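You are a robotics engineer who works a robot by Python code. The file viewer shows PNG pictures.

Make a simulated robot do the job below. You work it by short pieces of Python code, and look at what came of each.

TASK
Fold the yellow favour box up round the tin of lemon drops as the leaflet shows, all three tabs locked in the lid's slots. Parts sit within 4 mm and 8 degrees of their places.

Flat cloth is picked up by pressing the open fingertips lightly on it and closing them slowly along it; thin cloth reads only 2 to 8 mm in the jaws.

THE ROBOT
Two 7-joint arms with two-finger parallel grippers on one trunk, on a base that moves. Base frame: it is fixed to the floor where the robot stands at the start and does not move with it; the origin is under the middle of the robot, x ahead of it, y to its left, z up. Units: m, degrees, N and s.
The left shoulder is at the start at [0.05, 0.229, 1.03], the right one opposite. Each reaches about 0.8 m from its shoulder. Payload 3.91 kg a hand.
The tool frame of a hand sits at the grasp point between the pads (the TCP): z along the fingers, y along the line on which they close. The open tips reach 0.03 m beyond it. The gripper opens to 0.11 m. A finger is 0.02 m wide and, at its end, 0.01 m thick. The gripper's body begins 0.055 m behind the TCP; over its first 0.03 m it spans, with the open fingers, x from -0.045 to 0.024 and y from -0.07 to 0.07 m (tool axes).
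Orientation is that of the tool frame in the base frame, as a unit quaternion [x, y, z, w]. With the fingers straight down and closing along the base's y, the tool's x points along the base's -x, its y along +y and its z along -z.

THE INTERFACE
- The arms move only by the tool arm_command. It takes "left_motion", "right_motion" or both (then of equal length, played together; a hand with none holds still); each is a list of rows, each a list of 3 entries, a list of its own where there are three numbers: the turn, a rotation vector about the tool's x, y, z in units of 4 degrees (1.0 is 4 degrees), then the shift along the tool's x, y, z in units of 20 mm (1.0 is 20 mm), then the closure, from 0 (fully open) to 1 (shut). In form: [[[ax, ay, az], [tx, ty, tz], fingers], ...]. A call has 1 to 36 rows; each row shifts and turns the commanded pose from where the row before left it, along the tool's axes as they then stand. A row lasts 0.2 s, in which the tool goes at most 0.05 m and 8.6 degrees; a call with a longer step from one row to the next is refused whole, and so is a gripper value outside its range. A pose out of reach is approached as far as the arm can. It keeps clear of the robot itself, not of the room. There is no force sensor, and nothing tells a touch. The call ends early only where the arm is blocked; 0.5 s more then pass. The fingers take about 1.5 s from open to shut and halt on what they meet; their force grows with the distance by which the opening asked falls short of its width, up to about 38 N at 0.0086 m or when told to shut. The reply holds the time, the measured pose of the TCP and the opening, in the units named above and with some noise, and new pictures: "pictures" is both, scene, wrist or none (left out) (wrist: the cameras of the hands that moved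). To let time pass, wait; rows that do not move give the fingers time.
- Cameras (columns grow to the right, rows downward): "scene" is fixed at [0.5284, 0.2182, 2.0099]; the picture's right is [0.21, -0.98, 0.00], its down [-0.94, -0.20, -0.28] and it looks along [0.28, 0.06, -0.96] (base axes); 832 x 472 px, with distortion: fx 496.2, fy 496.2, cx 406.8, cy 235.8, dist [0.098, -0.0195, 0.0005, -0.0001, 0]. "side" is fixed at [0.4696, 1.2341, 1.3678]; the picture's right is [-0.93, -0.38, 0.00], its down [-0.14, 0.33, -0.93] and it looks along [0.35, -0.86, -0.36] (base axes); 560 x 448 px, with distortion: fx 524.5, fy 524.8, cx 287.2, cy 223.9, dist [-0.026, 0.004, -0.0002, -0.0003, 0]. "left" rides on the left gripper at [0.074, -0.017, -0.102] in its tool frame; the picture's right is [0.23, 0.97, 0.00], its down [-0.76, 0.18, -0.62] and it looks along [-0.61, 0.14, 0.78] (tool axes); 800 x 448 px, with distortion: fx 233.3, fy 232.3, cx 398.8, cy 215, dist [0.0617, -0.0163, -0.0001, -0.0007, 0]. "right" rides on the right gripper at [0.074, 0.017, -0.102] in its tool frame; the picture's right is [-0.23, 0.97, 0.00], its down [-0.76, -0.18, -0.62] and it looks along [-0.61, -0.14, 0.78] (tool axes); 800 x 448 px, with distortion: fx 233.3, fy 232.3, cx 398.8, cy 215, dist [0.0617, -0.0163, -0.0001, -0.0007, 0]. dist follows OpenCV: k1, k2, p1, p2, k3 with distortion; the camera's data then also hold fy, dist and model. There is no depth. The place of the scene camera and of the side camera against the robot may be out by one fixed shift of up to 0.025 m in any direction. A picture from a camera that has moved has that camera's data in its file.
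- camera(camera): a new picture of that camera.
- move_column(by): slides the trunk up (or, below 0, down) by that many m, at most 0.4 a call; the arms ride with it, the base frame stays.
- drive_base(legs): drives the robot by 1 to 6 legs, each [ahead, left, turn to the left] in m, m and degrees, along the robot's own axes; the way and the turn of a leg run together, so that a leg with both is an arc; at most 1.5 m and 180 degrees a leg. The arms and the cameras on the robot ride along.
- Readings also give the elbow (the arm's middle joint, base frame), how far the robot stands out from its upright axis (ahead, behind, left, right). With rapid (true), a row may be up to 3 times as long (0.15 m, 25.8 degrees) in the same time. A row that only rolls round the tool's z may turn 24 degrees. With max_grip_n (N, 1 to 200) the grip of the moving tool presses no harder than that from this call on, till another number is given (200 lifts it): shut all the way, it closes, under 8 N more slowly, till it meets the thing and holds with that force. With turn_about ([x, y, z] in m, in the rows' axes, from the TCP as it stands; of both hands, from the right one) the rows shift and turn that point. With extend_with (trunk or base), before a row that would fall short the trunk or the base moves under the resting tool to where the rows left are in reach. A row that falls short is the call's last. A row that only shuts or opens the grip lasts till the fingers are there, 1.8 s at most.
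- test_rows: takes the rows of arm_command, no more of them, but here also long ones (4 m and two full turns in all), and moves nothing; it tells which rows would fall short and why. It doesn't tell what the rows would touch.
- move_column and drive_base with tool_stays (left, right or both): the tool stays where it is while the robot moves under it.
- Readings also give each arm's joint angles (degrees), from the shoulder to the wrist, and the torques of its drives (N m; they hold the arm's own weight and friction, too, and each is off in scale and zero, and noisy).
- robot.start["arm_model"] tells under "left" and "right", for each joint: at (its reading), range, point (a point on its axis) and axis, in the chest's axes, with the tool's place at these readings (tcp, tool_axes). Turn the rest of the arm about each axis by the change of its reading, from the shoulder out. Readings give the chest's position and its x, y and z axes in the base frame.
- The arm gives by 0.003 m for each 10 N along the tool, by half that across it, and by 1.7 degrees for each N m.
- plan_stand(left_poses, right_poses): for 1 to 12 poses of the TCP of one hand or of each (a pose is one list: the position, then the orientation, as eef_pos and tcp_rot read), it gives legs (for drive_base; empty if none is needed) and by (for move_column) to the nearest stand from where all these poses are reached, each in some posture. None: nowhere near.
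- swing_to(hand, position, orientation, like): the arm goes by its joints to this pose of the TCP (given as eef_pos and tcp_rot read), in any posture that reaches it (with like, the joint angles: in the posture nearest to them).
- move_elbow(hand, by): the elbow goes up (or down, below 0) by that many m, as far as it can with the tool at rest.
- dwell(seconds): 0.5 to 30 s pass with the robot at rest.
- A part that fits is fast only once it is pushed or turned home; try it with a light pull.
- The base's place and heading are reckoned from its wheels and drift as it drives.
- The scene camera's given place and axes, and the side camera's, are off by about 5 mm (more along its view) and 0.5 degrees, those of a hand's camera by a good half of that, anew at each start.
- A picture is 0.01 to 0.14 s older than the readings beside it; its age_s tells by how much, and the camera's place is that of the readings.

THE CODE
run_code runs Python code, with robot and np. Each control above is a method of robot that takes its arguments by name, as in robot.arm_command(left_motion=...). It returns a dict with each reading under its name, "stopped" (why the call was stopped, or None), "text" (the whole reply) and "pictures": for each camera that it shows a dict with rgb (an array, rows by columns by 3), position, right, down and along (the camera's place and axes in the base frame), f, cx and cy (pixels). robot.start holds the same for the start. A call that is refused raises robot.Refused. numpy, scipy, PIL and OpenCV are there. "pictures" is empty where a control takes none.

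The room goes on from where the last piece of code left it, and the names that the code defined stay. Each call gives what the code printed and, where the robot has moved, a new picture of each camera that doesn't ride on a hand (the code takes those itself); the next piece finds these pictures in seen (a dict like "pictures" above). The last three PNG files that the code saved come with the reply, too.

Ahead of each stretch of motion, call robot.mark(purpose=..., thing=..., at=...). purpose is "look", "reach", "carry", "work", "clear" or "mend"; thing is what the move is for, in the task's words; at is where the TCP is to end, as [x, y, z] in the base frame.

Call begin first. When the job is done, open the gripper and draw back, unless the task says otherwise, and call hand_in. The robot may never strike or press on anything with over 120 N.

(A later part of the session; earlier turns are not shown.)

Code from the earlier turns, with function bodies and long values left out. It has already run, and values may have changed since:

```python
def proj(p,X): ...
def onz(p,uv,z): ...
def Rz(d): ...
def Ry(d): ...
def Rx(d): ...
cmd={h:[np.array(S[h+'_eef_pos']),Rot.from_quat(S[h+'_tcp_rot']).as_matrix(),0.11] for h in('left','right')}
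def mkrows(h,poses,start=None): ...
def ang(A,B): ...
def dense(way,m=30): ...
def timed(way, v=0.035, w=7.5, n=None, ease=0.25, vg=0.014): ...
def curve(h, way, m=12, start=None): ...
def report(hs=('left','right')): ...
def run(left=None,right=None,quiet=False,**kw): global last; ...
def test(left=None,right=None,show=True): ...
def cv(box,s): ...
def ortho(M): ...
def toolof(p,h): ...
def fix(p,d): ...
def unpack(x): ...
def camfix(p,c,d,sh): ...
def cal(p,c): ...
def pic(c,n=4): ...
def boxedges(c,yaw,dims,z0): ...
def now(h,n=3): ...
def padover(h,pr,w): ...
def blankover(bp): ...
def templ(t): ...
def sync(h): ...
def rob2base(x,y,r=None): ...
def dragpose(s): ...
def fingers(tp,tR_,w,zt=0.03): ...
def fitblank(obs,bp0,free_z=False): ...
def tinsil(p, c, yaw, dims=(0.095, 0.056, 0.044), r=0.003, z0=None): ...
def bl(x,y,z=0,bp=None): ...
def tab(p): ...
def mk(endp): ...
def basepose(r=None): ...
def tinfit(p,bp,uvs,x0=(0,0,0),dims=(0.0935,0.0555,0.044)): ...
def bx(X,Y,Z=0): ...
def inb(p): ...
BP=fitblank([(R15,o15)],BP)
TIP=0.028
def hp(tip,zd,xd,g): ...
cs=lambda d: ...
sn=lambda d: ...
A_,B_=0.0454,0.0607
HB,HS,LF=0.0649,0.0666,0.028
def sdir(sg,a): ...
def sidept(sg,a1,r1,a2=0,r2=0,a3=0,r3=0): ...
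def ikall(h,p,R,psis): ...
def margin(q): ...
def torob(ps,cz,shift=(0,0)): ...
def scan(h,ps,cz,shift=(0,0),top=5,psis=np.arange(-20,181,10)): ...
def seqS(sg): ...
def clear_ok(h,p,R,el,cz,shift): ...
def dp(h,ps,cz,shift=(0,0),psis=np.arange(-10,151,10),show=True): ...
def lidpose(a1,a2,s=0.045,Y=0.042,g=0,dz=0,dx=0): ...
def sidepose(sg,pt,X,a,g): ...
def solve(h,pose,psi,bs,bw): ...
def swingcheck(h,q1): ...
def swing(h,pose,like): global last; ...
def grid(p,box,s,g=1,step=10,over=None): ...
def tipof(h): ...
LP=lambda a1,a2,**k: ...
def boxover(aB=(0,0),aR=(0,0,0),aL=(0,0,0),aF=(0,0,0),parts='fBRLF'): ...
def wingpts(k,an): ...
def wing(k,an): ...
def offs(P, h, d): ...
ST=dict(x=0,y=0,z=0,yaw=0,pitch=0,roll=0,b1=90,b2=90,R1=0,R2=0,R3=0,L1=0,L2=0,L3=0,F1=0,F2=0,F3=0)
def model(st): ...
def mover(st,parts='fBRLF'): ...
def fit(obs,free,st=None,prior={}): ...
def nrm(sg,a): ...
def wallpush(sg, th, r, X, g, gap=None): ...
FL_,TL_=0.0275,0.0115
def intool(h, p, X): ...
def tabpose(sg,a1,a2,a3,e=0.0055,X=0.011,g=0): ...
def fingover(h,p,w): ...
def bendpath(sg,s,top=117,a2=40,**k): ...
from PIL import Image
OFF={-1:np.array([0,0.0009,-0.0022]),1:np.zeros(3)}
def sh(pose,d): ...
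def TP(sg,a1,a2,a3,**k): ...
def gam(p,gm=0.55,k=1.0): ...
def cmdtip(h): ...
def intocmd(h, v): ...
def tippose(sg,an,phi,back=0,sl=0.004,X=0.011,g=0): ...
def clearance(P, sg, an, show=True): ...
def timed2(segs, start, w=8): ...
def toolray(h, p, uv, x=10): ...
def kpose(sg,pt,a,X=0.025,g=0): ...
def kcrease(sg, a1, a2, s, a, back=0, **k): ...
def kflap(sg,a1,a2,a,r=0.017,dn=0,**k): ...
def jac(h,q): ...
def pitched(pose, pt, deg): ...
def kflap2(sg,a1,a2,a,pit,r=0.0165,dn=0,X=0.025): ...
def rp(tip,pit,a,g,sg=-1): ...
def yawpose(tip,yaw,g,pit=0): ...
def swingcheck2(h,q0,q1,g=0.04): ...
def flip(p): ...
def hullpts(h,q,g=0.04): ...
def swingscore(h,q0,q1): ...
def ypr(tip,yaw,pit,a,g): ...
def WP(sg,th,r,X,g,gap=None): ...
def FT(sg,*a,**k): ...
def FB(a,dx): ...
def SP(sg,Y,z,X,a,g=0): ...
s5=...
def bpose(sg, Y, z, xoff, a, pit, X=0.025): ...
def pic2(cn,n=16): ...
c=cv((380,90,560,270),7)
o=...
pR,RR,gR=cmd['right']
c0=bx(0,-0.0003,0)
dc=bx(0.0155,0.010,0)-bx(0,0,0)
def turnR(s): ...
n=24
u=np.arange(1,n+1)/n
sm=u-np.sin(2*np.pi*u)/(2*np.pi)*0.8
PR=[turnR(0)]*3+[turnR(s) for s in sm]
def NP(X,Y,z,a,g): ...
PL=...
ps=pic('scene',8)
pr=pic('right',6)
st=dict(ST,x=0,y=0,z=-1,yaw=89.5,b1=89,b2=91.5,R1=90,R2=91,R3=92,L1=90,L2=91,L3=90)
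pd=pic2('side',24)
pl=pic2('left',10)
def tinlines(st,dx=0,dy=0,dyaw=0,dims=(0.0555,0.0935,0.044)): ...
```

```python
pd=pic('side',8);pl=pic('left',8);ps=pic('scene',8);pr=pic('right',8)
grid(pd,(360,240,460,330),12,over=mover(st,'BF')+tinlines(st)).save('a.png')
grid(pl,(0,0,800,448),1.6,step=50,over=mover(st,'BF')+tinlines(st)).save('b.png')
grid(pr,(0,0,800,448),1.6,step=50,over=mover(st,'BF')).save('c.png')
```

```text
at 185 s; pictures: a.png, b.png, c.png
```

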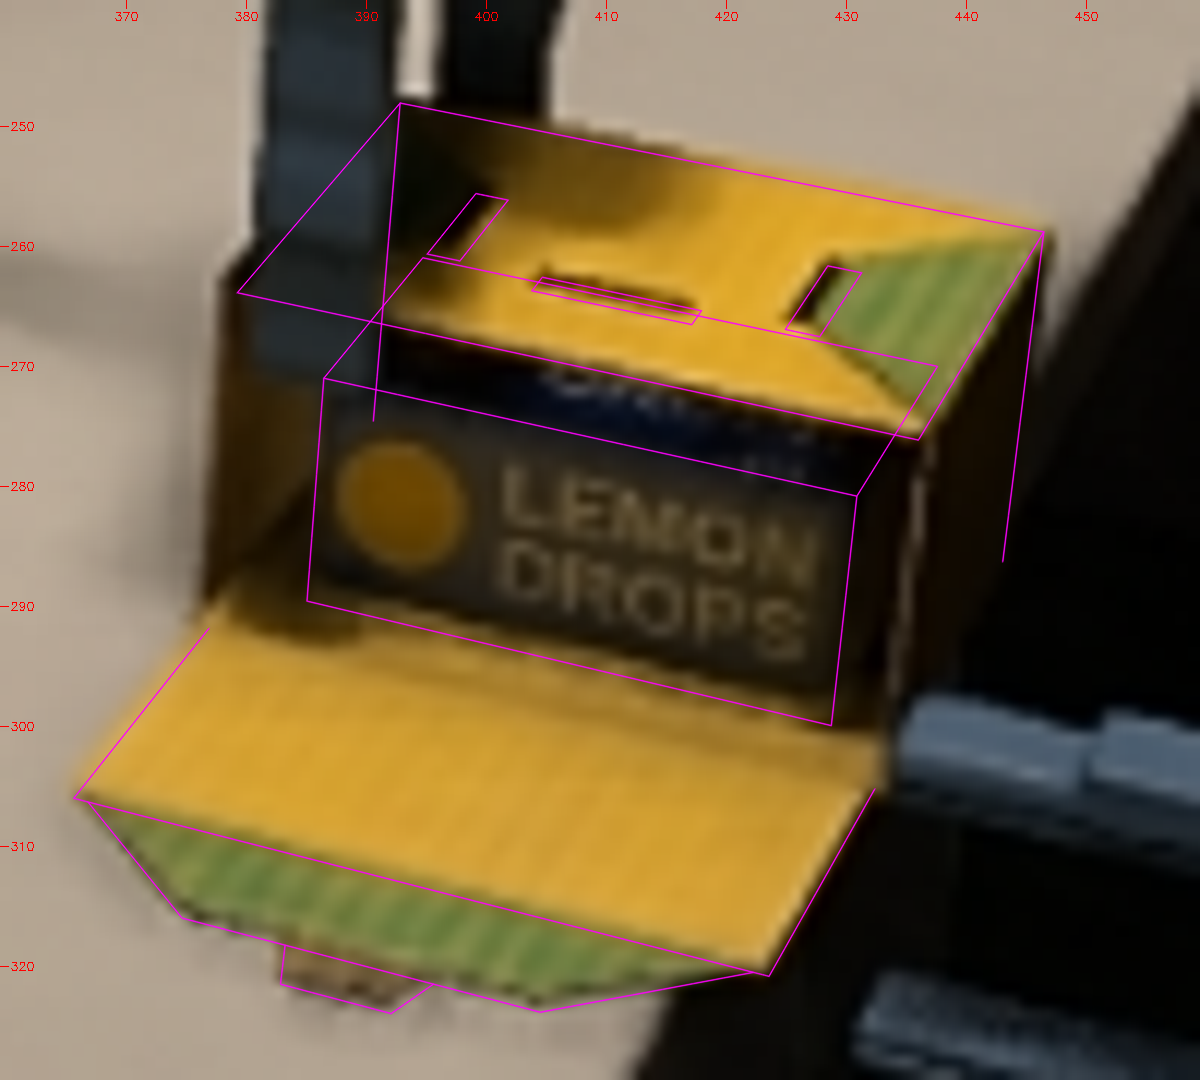

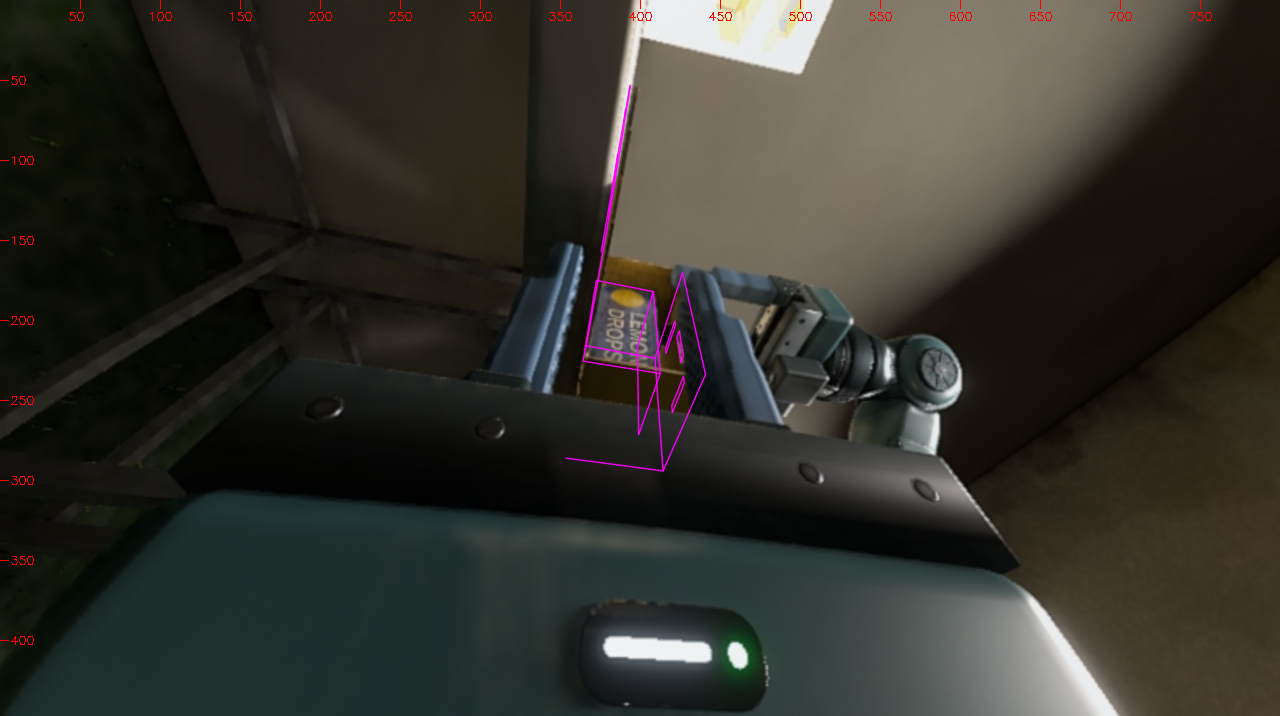

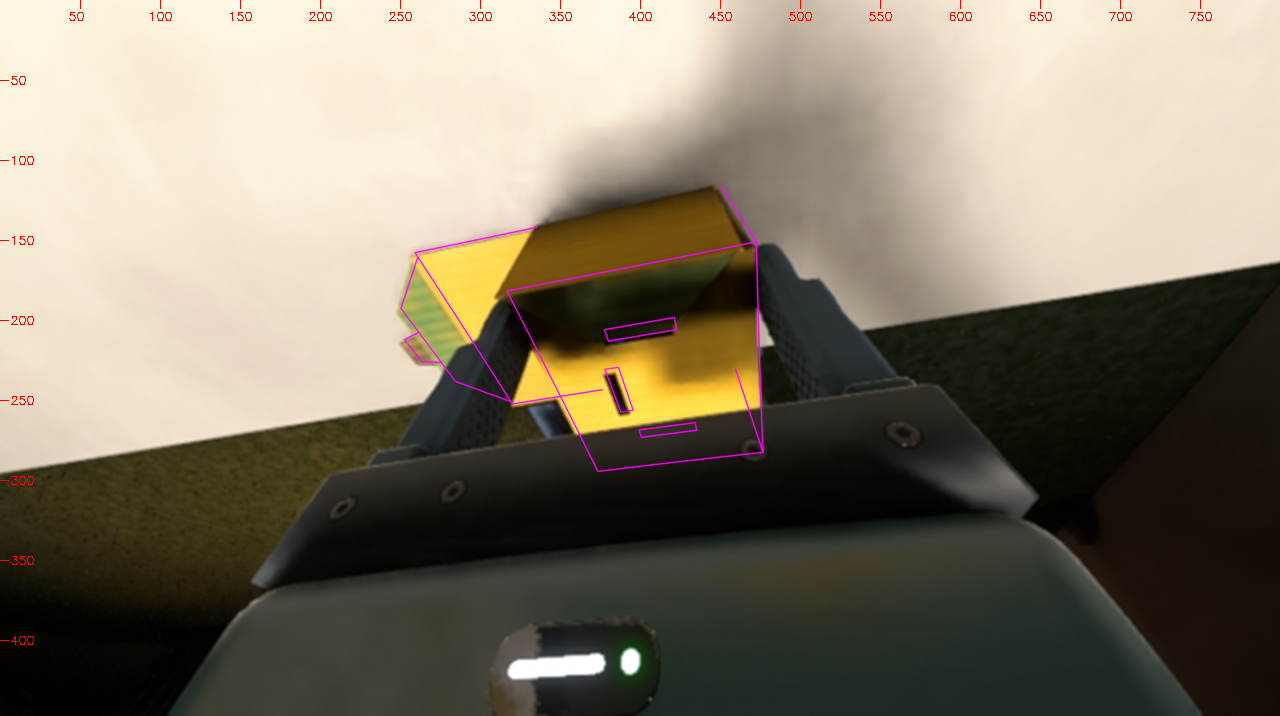

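```python
pd2=pic2('side',24);pl2=pic2('left',24)
grid(gam(pd2,0.5,1.15),(368,255,448,315),15,step=5).save('a.png')
grid(gam(pl2,0.6,1.15),(350,150,450,260),11,step=5).save('b.png')
print(inb(pd['position'])*1000,inb(pl['position'])*1000)
```

```text
[-236.125   995.0478  536.3086] [-202.8641  166.4687   -2.5404]
at 185 s; pictures: a.png, b.png
```

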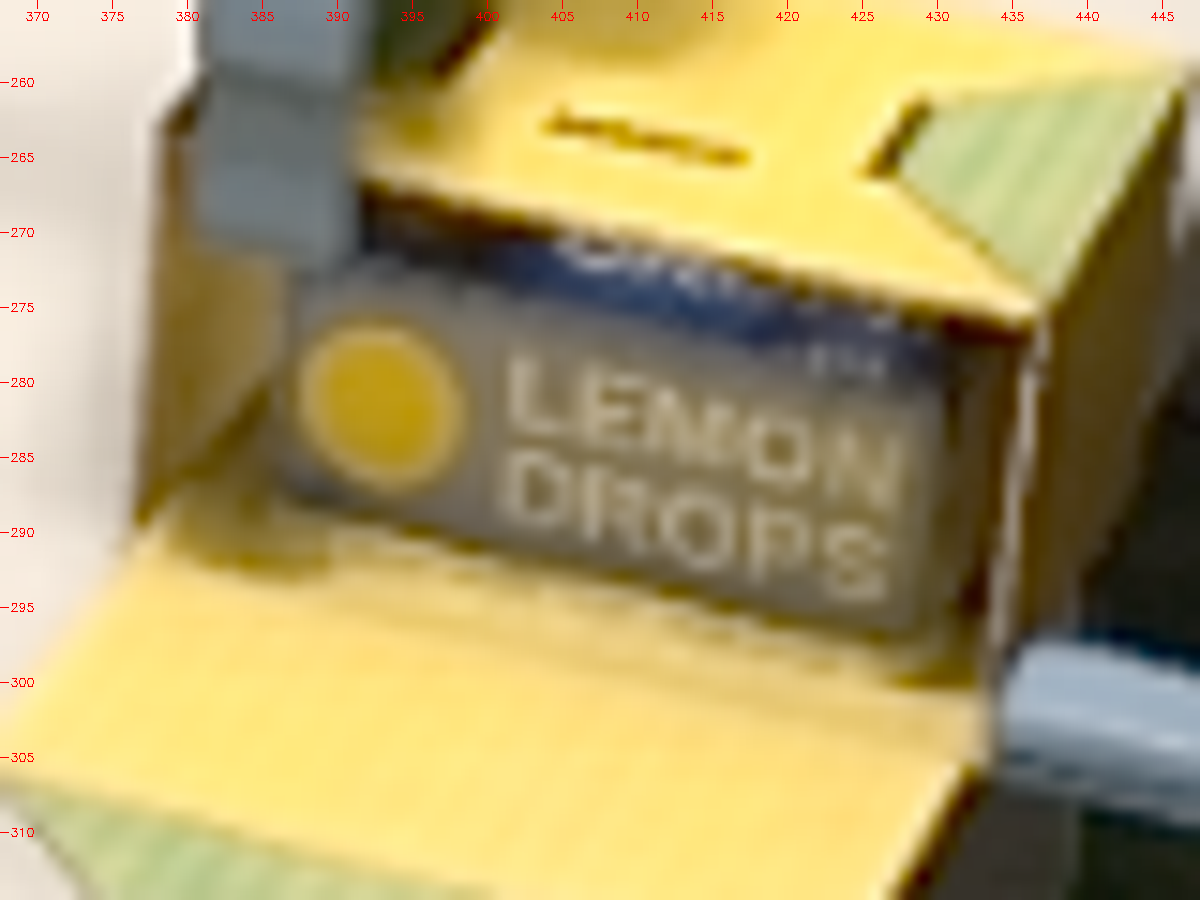

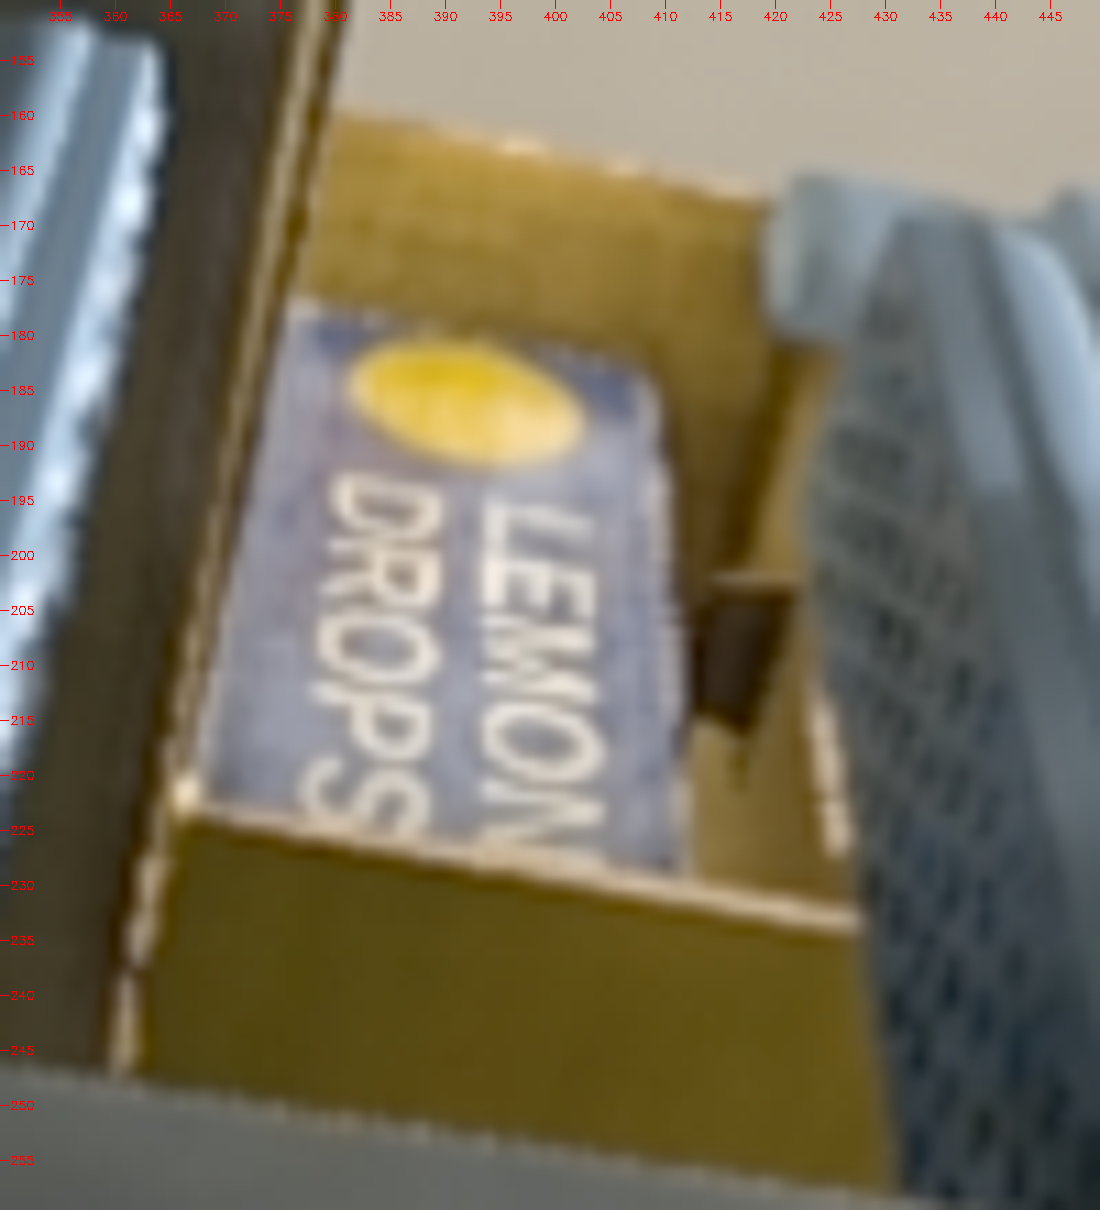

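```python
def bpt(x,y,z,s=st): # model frame (x to the front wall, y to old left) mm -> base
    R=Rz(s['yaw']);return bx(*(np.array([s['x'],s['y'],s['z']])/1000+R@np.array([x,y,z])/1000))
def tomodel(P,s=st): return Rz(-s['yaw'])@(inb(P)*1000-[s['x'],s['y'],s['z']])
c=cv((360,240,460,330),12);c2=cv((368,255,448,315),15)
D=model(st)
obs={'Fw-':c(75,793),'Fw+':c(765,975),'Bel':c2(1030,322),'Sf':c2(648,140),'Sml':c2(893,138)}
for k_,uv in obs.items(): print(k_,np.round(np.array(uv)-proj(pd2,[D[k_]])[0],2))
sS=fit([(pd2,obs)],['x','y','yaw'],st)
print({k_:np.round(tomodel(onz(pd2,uv,bpt(0,0,z)[2]),sS),1) for k_,(uv,z) in dict(bl=(c2(275,497),0),br=(c2(915,645),0),tr=(c2(945,400),44),tl=(c2(295,275),44),hl=(c2(140,530),0),hr=(c2(990,765),0)).items()})
cl=cv((350,150,450,260),11)
for nm,uv,P in[('far wall',cl(520,145),bpt(43.5,-60.7,30)),('near wall',cl(520,862),bpt(43.5,60.7,30)),('tin far',cl(500,338),bpt(27.75,-46.75,30)),('tab front',cl(750,580),bpt(12,-33,57)),('tab back',cl(730,725),bpt(-11,-33,55))]:
    print(nm,np.round(uv,1),proj(pl2,[P])[0].round(1))
for d in [(1,0,0),(0,1,0)]: print(proj(pl2,[bpt(27.75+d[0],-46.75+d[1],30)])[0]-proj(pl2,[bpt(27.75,-46.75,30)])[0], proj(pd2,[bpt(27.75+d[0],-46.75+d[1],30)])[0]-proj(pd2,[bpt(27.75,-46.75,30)])[0])
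```

```text
Fw- [ 0.19 -0.36]
Fw+ [-0.25 -0.03]
Bel [ 0.21 -0.13]
Sf [-0.1  -0.65]
Sml [-1.04 -0.8 ]
rms 0.37 x=1.2±1.0 y=-1.3±1.3 yaw=89.9±0.7
{'bl': array([ 19.8, -46.9,  -0. ]), 'br': array([19.7, 44.9, -0. ]), 'tr': array([31.4, 47.6, 44. ]), 'tl': array([ 36.4, -41.6,  44. ]), 'hl': array([ 38.1, -60.7,  -0. ]), 'hr': array([47.4, 62. , -0. ])}
far wall [396.8 162.7] [399.1 162.5]
near wall [396.8 227.9] [401.2 227.5]
tin far [395.  180.3] [396.4 179.2]
tab front [417.7 202.3] [415.1 199.9]
tab back [415.9 215.5] [408.9 214.1]
[ 0.1783 -0.7088] [-0.1545  0.192 ]
[0.0038 0.4066] [0.4556 0.1032]
at 185 s; pictures: none, as the robot has not moved
```

```python
c=cv((360,240,460,330),12)
for uv in [c(640,1075),c(680,995),c(1085,290),c(1195,100)]:
    print('edge',(inb(onz(pd2,uv,bx(0,0,-0.0023)[2]))*1000-[sS['x'],sS['y'],0]).round(1))
for P in [bpt(43.5,-60.7,30),bpt(43.5,60.7,30),bpt(0,0,0)]:
    print((inb(P)*1000).round(1),intocmd('left',intool('left',pl2,P)).round(1), intocmd('right',intool('right',pr,P)).round(1))
print(cmdtip('left'),cmdtip('right'),cmd['left'][2],cmd['right'][2])
ps2=pic2('scene',24)
uv=proj(ps2,[bx(0,0.05,0)])[0];box=(int(uv[0])-45,int(uv[1])-35,int(uv[0])+45,int(uv[1])+35);print(box)
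grid(gam(ps2,0.8),box,13).save('a.png');grid(gam(ps2,0.8),box,13,over=mover(st,'BF')+[[bx(-.045,-.1,-.0023),bx(-.045,.25,-.0023)]]).save('b.png')
pr2=pic2('right',12)
grid(gam(pr2,1.3),(235,125,355,265),8,over=[[p] for p in [model(st)['F'+n] for n in ('h-','w-','f-','b-','t-','t+','w+','h+')]]).save('c.png')
```

```text
edge [-48.3 149.6  -2.3]
edge [-47.6 123.9  -2.3]
edge [ -48.9 -166.9   -2.3]
edge [ -49.6 -270.8   -2.3]
[61.1 43.  29. ] [62.1 43.8 28.3] [61.2 43.8 28. ]
[-60.3  44.   29. ] [-59.3  45.4  28.4] [-60.2  44.7  28.5]
[ 0.  0. -1.] [ 0.8  1.  -1.4] [ 0.   0.7 -1.6]
[-72.5  99.   11. ] [42.7    -1.0011 53.    ] 0.04 0.0
(340, 316, 430, 386)
at 185 s; pictures: a.png, b.png, c.png
```

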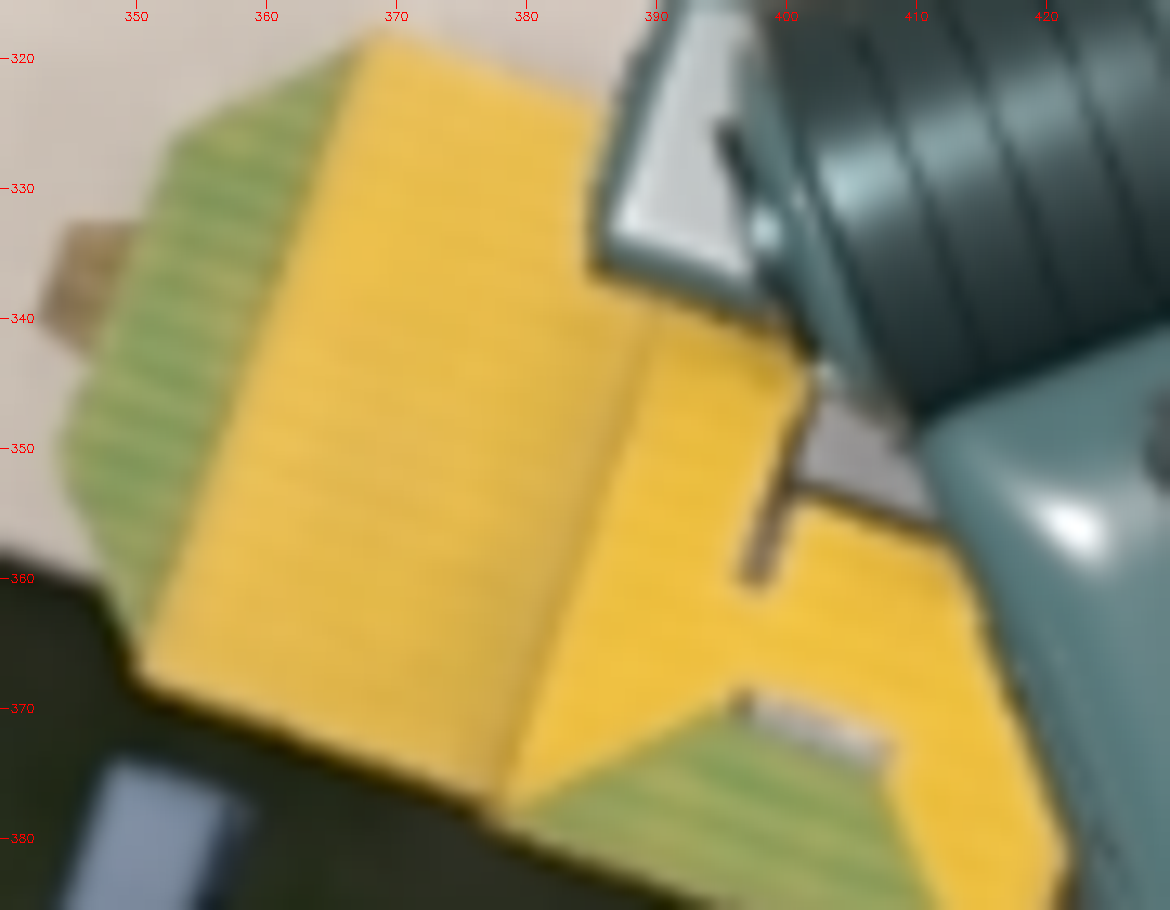

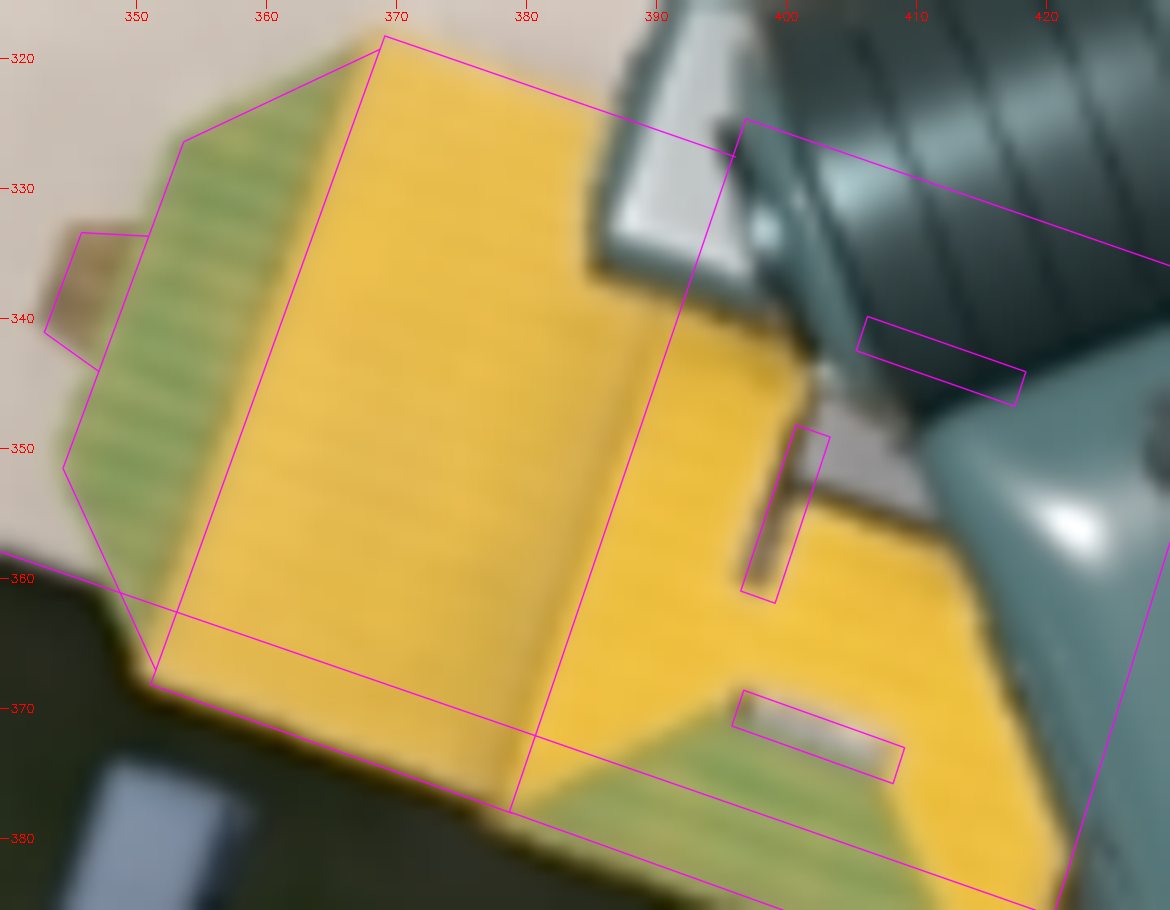

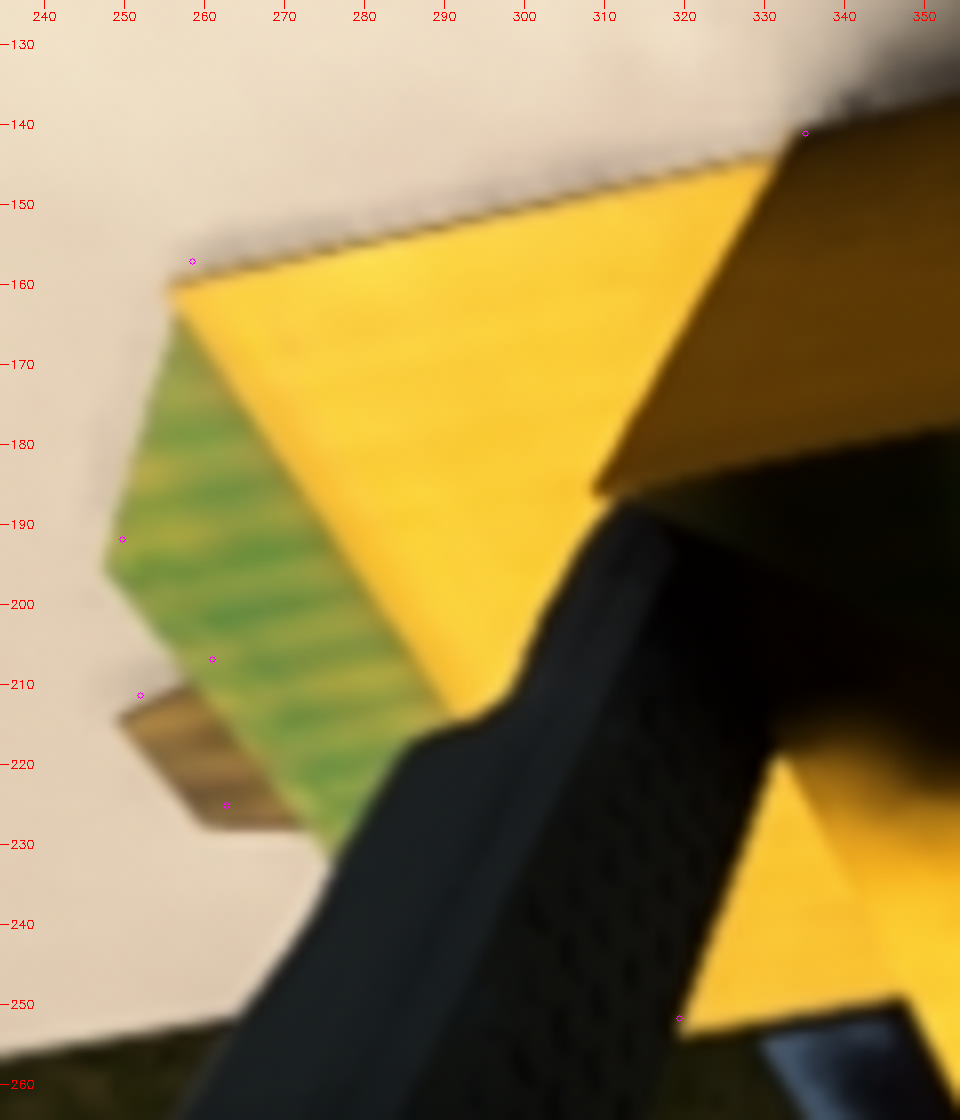

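```python
import linecache
ks=[k_ for k_ in linecache.cache if not k_.startswith('/')]
src={k_:''.join(linecache.cache[k_][2]) for k_ in ks}
def sidept(sg,a1,r1,a2=0,r2=0,a3=0,r3=0): return np.array([0,sg*A_,0])+r1*sdir(sg,a1)+r2*sdir(sg,a1+a2)+r3*sdir(sg,a1+a2+a3)
OFF[1]=np.array([0.0008,0.0006,-0.0012])
rT=HS+FL_+0.0055+0.01
s1=[WP(1,0,0.054,-0.0535,0.04,gap=0.013),WP(1,1,0.054,-0.052,0.04)]
s2=[WP(1,13,0.054,-0.052,0.04),WP(1,27,0.055,-0.047,0.04),WP(1,40,0.060,-0.030,0.037),WP(1,39,0.074,-0.006,0.032),WP(1,38,0.093,0.011,0.026),WP(1,38,rT,0.0145,0.02)]
s3=[WP(1,38,rT,0.0115,0.004)]
P=timed2([(s1,0.009),(s2,0.013),(s3,0.004)],tuple(cmd['left']))
P+=[FT(1,38,0,0)]
print(len(P))
for p,R,g in P:
    low=min(inb(p+R@[sx*.01,sy*(g/2+t),zz])[2] for sx in(1,-1) for sy in(1,-1) for t,zz in[(0.009,0.028)])*1000+2.3
    print((inb(p+TIP*R[:,2])*1000).round().astype(int).tolist(),round(g*1000),'low',round(low,1))
def FB(a,dx=0): return FT(1,*a,X=0.011+dx)
bend=[FB((38,14,6)),FB((35,29,28)),FB((26,34,64)),FB((17,33,100))]
over=[SP(1,117,66,10,322,0.005),SP(1,141,73,13,306,0.001),SP(1,163,56,17,284),SP(1,157,60,19,252)]
an0=(18.9,12.2,52);kwF=dict(X=0.019,sl=0.002)
TS4=[(an0,47),((10,17,68),46),((3,17,86),45),((0,11,102),46),((0,3,121),58),((0,0,143),76),((0,0,165),90)]
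press=[tippose(1,*x,**kwF) for x in TS4[::2]]
fin=[SP(1,155,49,19,298),SP(1,163,24,19,318),kcrease(1,8.5,12,0.0062,333,X=0.018),kflap(1,35,19,326,X=0.018),kflap2(1,66,20,335,1,X=0.018),kflap2(1,88.5,44,350,4,X=0.018),bpose(1,18.6,61.5,3,364,5,X=0.018)]
r=test(left=P[::4]+[P[-1]]+bend+over+press+fin)
```

```text
19
[-70, 99, 11] 40 low -15.7
[-64, 100, 11] 40 low -15.6
[-55, 100, 11] 40 low -15.3
[-51, 100, 18] 40 low -8.9
[-51, 97, 26] 40 low -1.3
[-51, 93, 32] 40 low 3.9
[-48, 88, 39] 40 low 10.3
[-42, 83, 45] 39 low 17.6
[-31, 80, 50] 37 low 24.9
[-19, 85, 54] 35 low 29.3
[-8, 92, 56] 33 low 32.6
[1, 99, 60] 30 low 37.1
[10, 108, 64] 27 low 42.4
[14, 119, 70] 23 low 50.0
[15, 128, 73] 17 low 55.7
[14, 130, 70] 9 low 55.7
[13, 131, 68] 5 low 55.0
[12, 132, 67] 4 low 54.8
[12, 132, 66] 0 low 55.3
every row is in reach
at 185 s; pictures: scene, side
```

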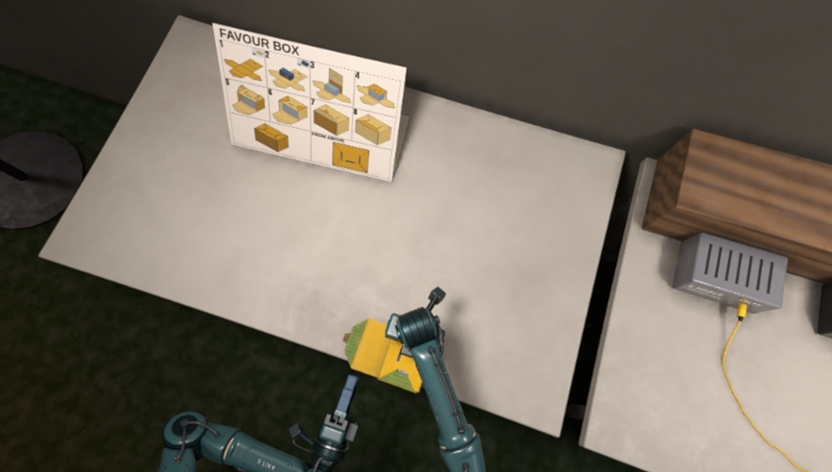

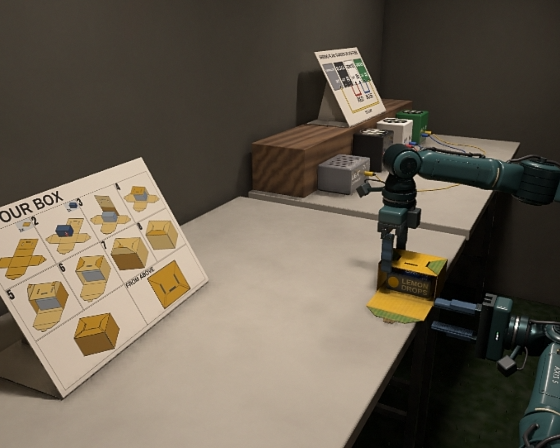

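```python
robot.mark(purpose='work',thing='front wall of the favour box',at=P[-1][0].tolist())
run(left=P+[P[-1]],max_grip_n=12)
pl=pic('left',6);ps=pic('scene',8);pr=pic('right',6)
st1=dict(st,x=0.8,y=0.6,F1=38)
grid(gam(pl,0.7,1.1),(280,100,520,280),5,step=20,over=mover(st1,'BF')).save('b.png')
A=np.array(grid(ps,(335,310,425,395),7,step=10));B=np.array(grid(ps,(335,310,425,395),7,step=10,over=mover(st1,'BF')))
Image.fromarray(np.hstack([A,B])).save('a.png')
grid(gam(pr,1.2),(180,120,500,310),4,step=20,over=mover(st1,'BF')).save('c.png')
```

```text
t 189.4 rows 20 chest [0.0526, 0.3315, 1.03]
left p [0.5983 0.3703 0.917 ] dev mm [-1.8  1.2 -1.3] deg [ 0.2 -0.4  0.2] grip 0.0005 
   q [64.7, 34.6, -85.2, 118.2, -23.0, -82.8, -39.2] tq [10.23, -0.43, 6.0, 2.02, -0.93, 0.18, 0.04] elb [0.3829, 0.6864, 0.9158]
at 189 s; pictures: scene, side, b.png, a.png, c.png
```

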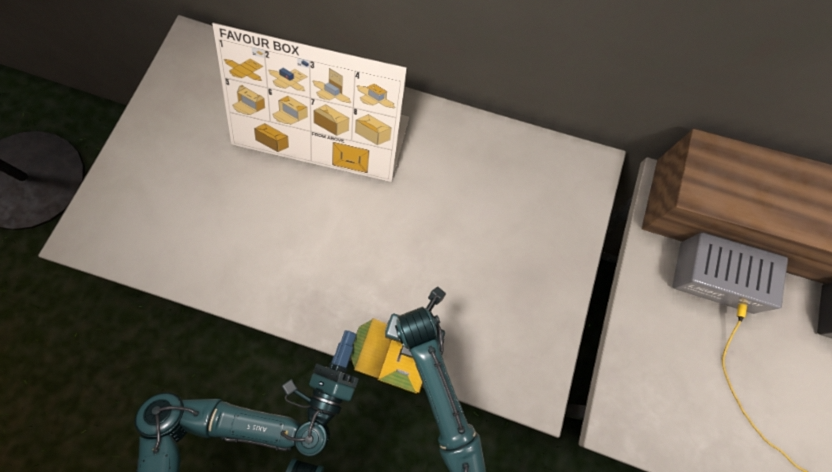

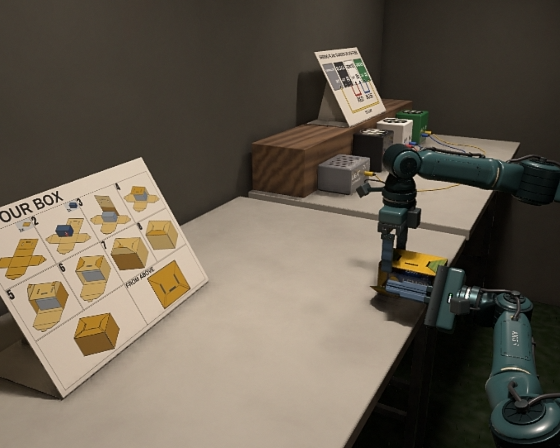

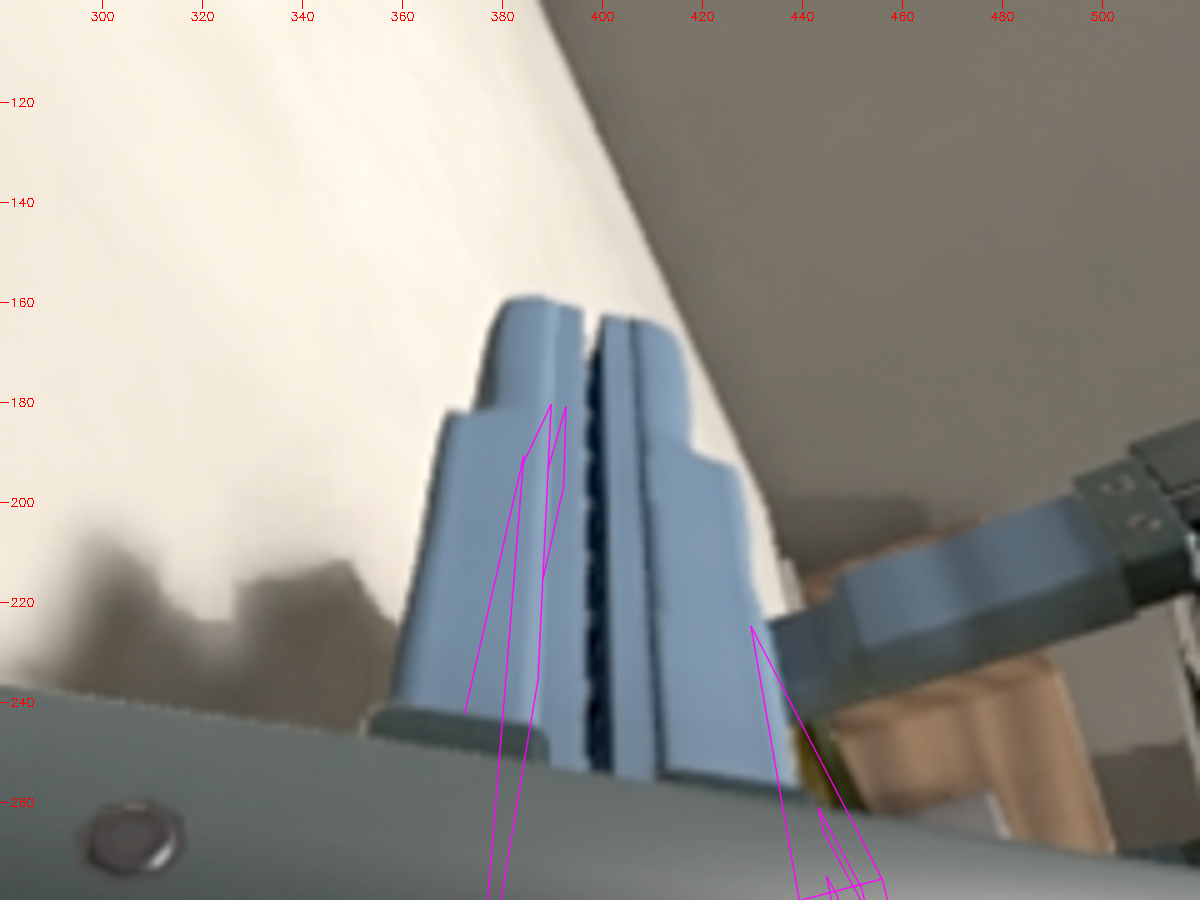

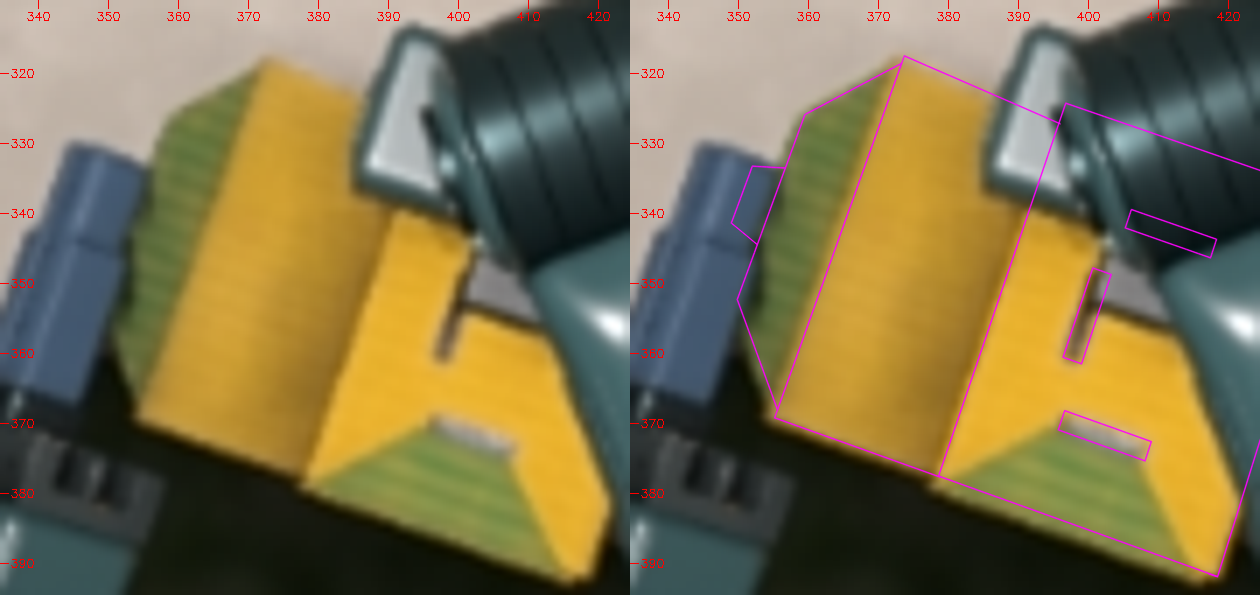

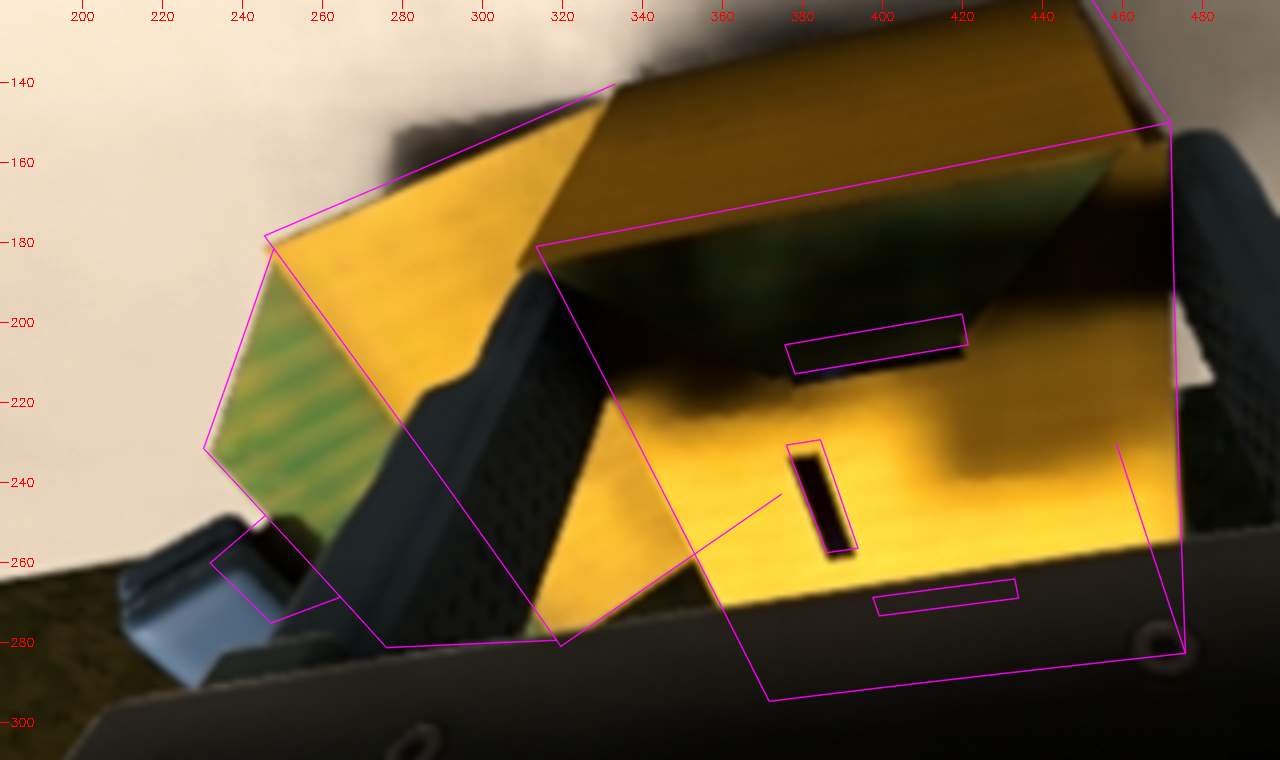

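```python
pr2=pic2('right',16)
p,R,g=cmd['left']
fing=[[p+R@np.array(v)/1000 for v in L] for L in([(10,0,28),(-10,0,28),(-10,0,-10)],[(10,9,28),(-10,9,28),(-10,-9,28),(10,-9,28),(10,9,28)])]
A=np.array(grid(gam(pr2,0.6),(200,220,290,300),7,step=10));B=np.array(grid(gam(pr2,0.6),(200,220,290,300),7,step=10,over=mover(st1,'F')+fing))
Image.fromarray(np.hstack([A,B])).save('a.png')
pl2=pic2('left',8);grid(gam(pl2,0.7,1.1),(370,145,430,215),10,step=10).save('b.png')
print(robot.camera(camera='left')['text'][:300])
```

```text
taken
at 189 s; pictures: a.png, b.png
```

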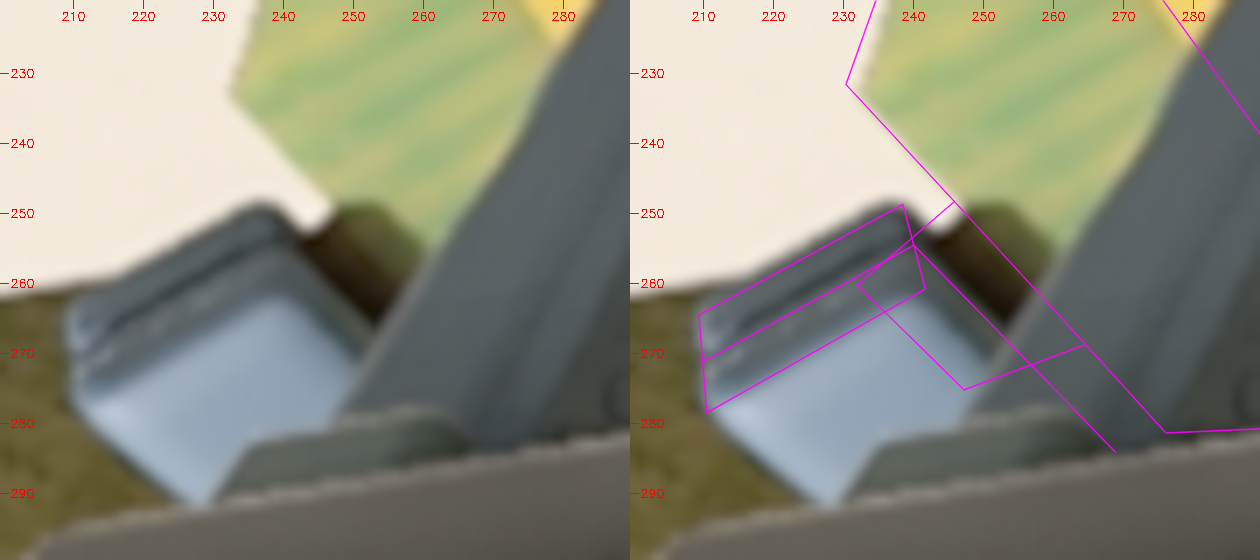

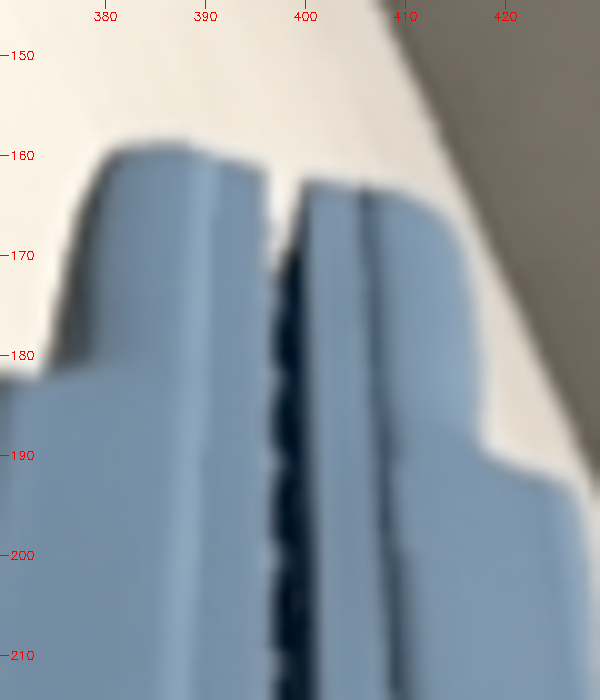

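```python
way=[FB((37.5,14,6)),FB((35,29,28)),FB((26,34,64)),FB((17,33,100))]
P1=timed(curve('left',way),v=0.010,w=8)
P1+=[(P1[-1][0],P1[-1][1],0.007)]
anF=(18,14,54)
P2=timed(curve('left',[SP(1,116.7,66,10,322,0.005),SP(1,140.7,73,13,306,0.001),SP(1,162.7,56,17,284)],start=P1[-1]),v=0.012,w=8)
print(len(P1),len(P2));clearance([P1[-1]]+P2,1,anF);r=test(left=P1+P2)
if r['every row is in reach']:
    robot.mark(purpose='work',thing='front tab of the favour box',at=P1[-1][0].tolist())
    run(left=P1)
    plb=pic('left',3)
    robot.mark(purpose='reach',thing='front tab of the favour box',at=P2[-1][0].tolist())
    run(left=P2)
    pl=pic('left',8)
    grid(gam(plb,0.8,1),(250,100,550,300),4,step=20).save('b.png')
    grid(gam(pl,1.1,1),(380,100,640,290),5.4,step=20).save('a.png')
    grid(gam(pl,1.1,1),(380,100,640,290),5.4,step=20,over=mover(dict(st1,F1=18,F2=13,F3=53),'BF')).save('c.png')
```

```text
18 9
4.1/28.4 5.9/30.9 11.8/38.5 14.5/48.8 10.6/54.1 9.3/56.9 11.5/55.7 14.1/50.6 15.7/45.6 16.2/43.8
every row is in reach
at 189 s; pictures: scene, side
```

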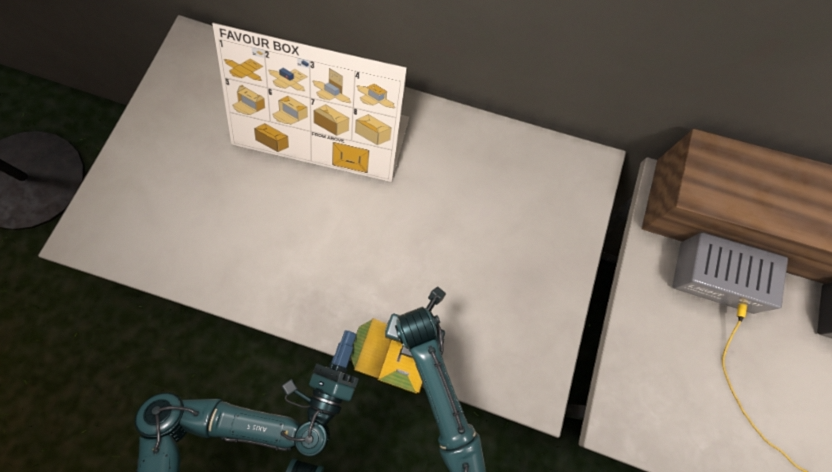

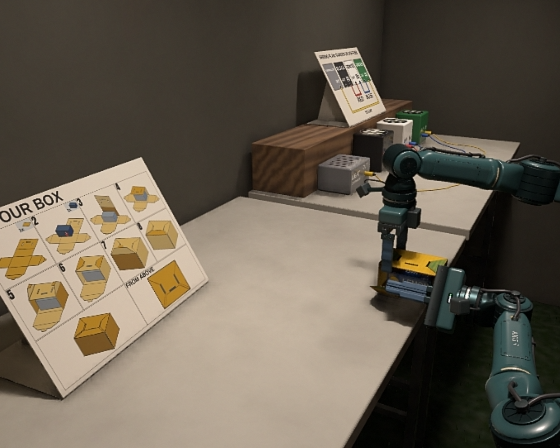

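```python
robot.mark(purpose='work',thing='front tab of the favour box',at=P1[-1][0].tolist())
ok=run(left=P1)
plb=pic('left',3)
if ok:
    robot.mark(purpose='reach',thing='front tab of the favour box',at=P2[-1][0].tolist())
    run(left=P2)
pl=pic('left',8)
grid(gam(plb,0.8,1),(250,100,550,300),4,step=20).save('b.png')
grid(gam(pl,1.1,1),(380,100,640,290),5.4,step=20).save('a.png')
grid(gam(pl,1.1,1),(380,100,640,290),5.4,step=20,over=mover(dict(st1,F1=18,F2=13,F3=53),'BF')).save('c.png')
```

```text
t 193.2 rows 18 chest [0.0509, 0.3327, 1.0306]
left p [0.5976 0.3506 0.8991] dev mm [-0.6 -0.2  0. ] deg [-0.3  0.2 -0.1] grip 0.0072 
   q [93.1, 24.8, -119.2, 115.0, -8.8, -91.5, -123.5] tq [12.01, 0.34, 6.42, 0.14, -0.76, -0.45, 0.02] elb [0.4253, 0.638, 1.0356]
t 195.5 rows 9 chest [0.0526, 0.3319, 1.0277]
left p [0.6115 0.3984 0.9058] dev mm [ 2.3 -0.9 -1. ] deg [-0.3 -0.   0.1] grip 0.0 
   q [83.9, 38.4, -107.7, 118.6, -16.9, -83.4, -87.4] tq [11.66, 1.33, 6.4, 0.84, -0.9, -0.19, 0.0] elb [0.3953, 0.7005, 0.9954]
at 196 s; pictures: scene, side, b.png, a.png, c.png
```

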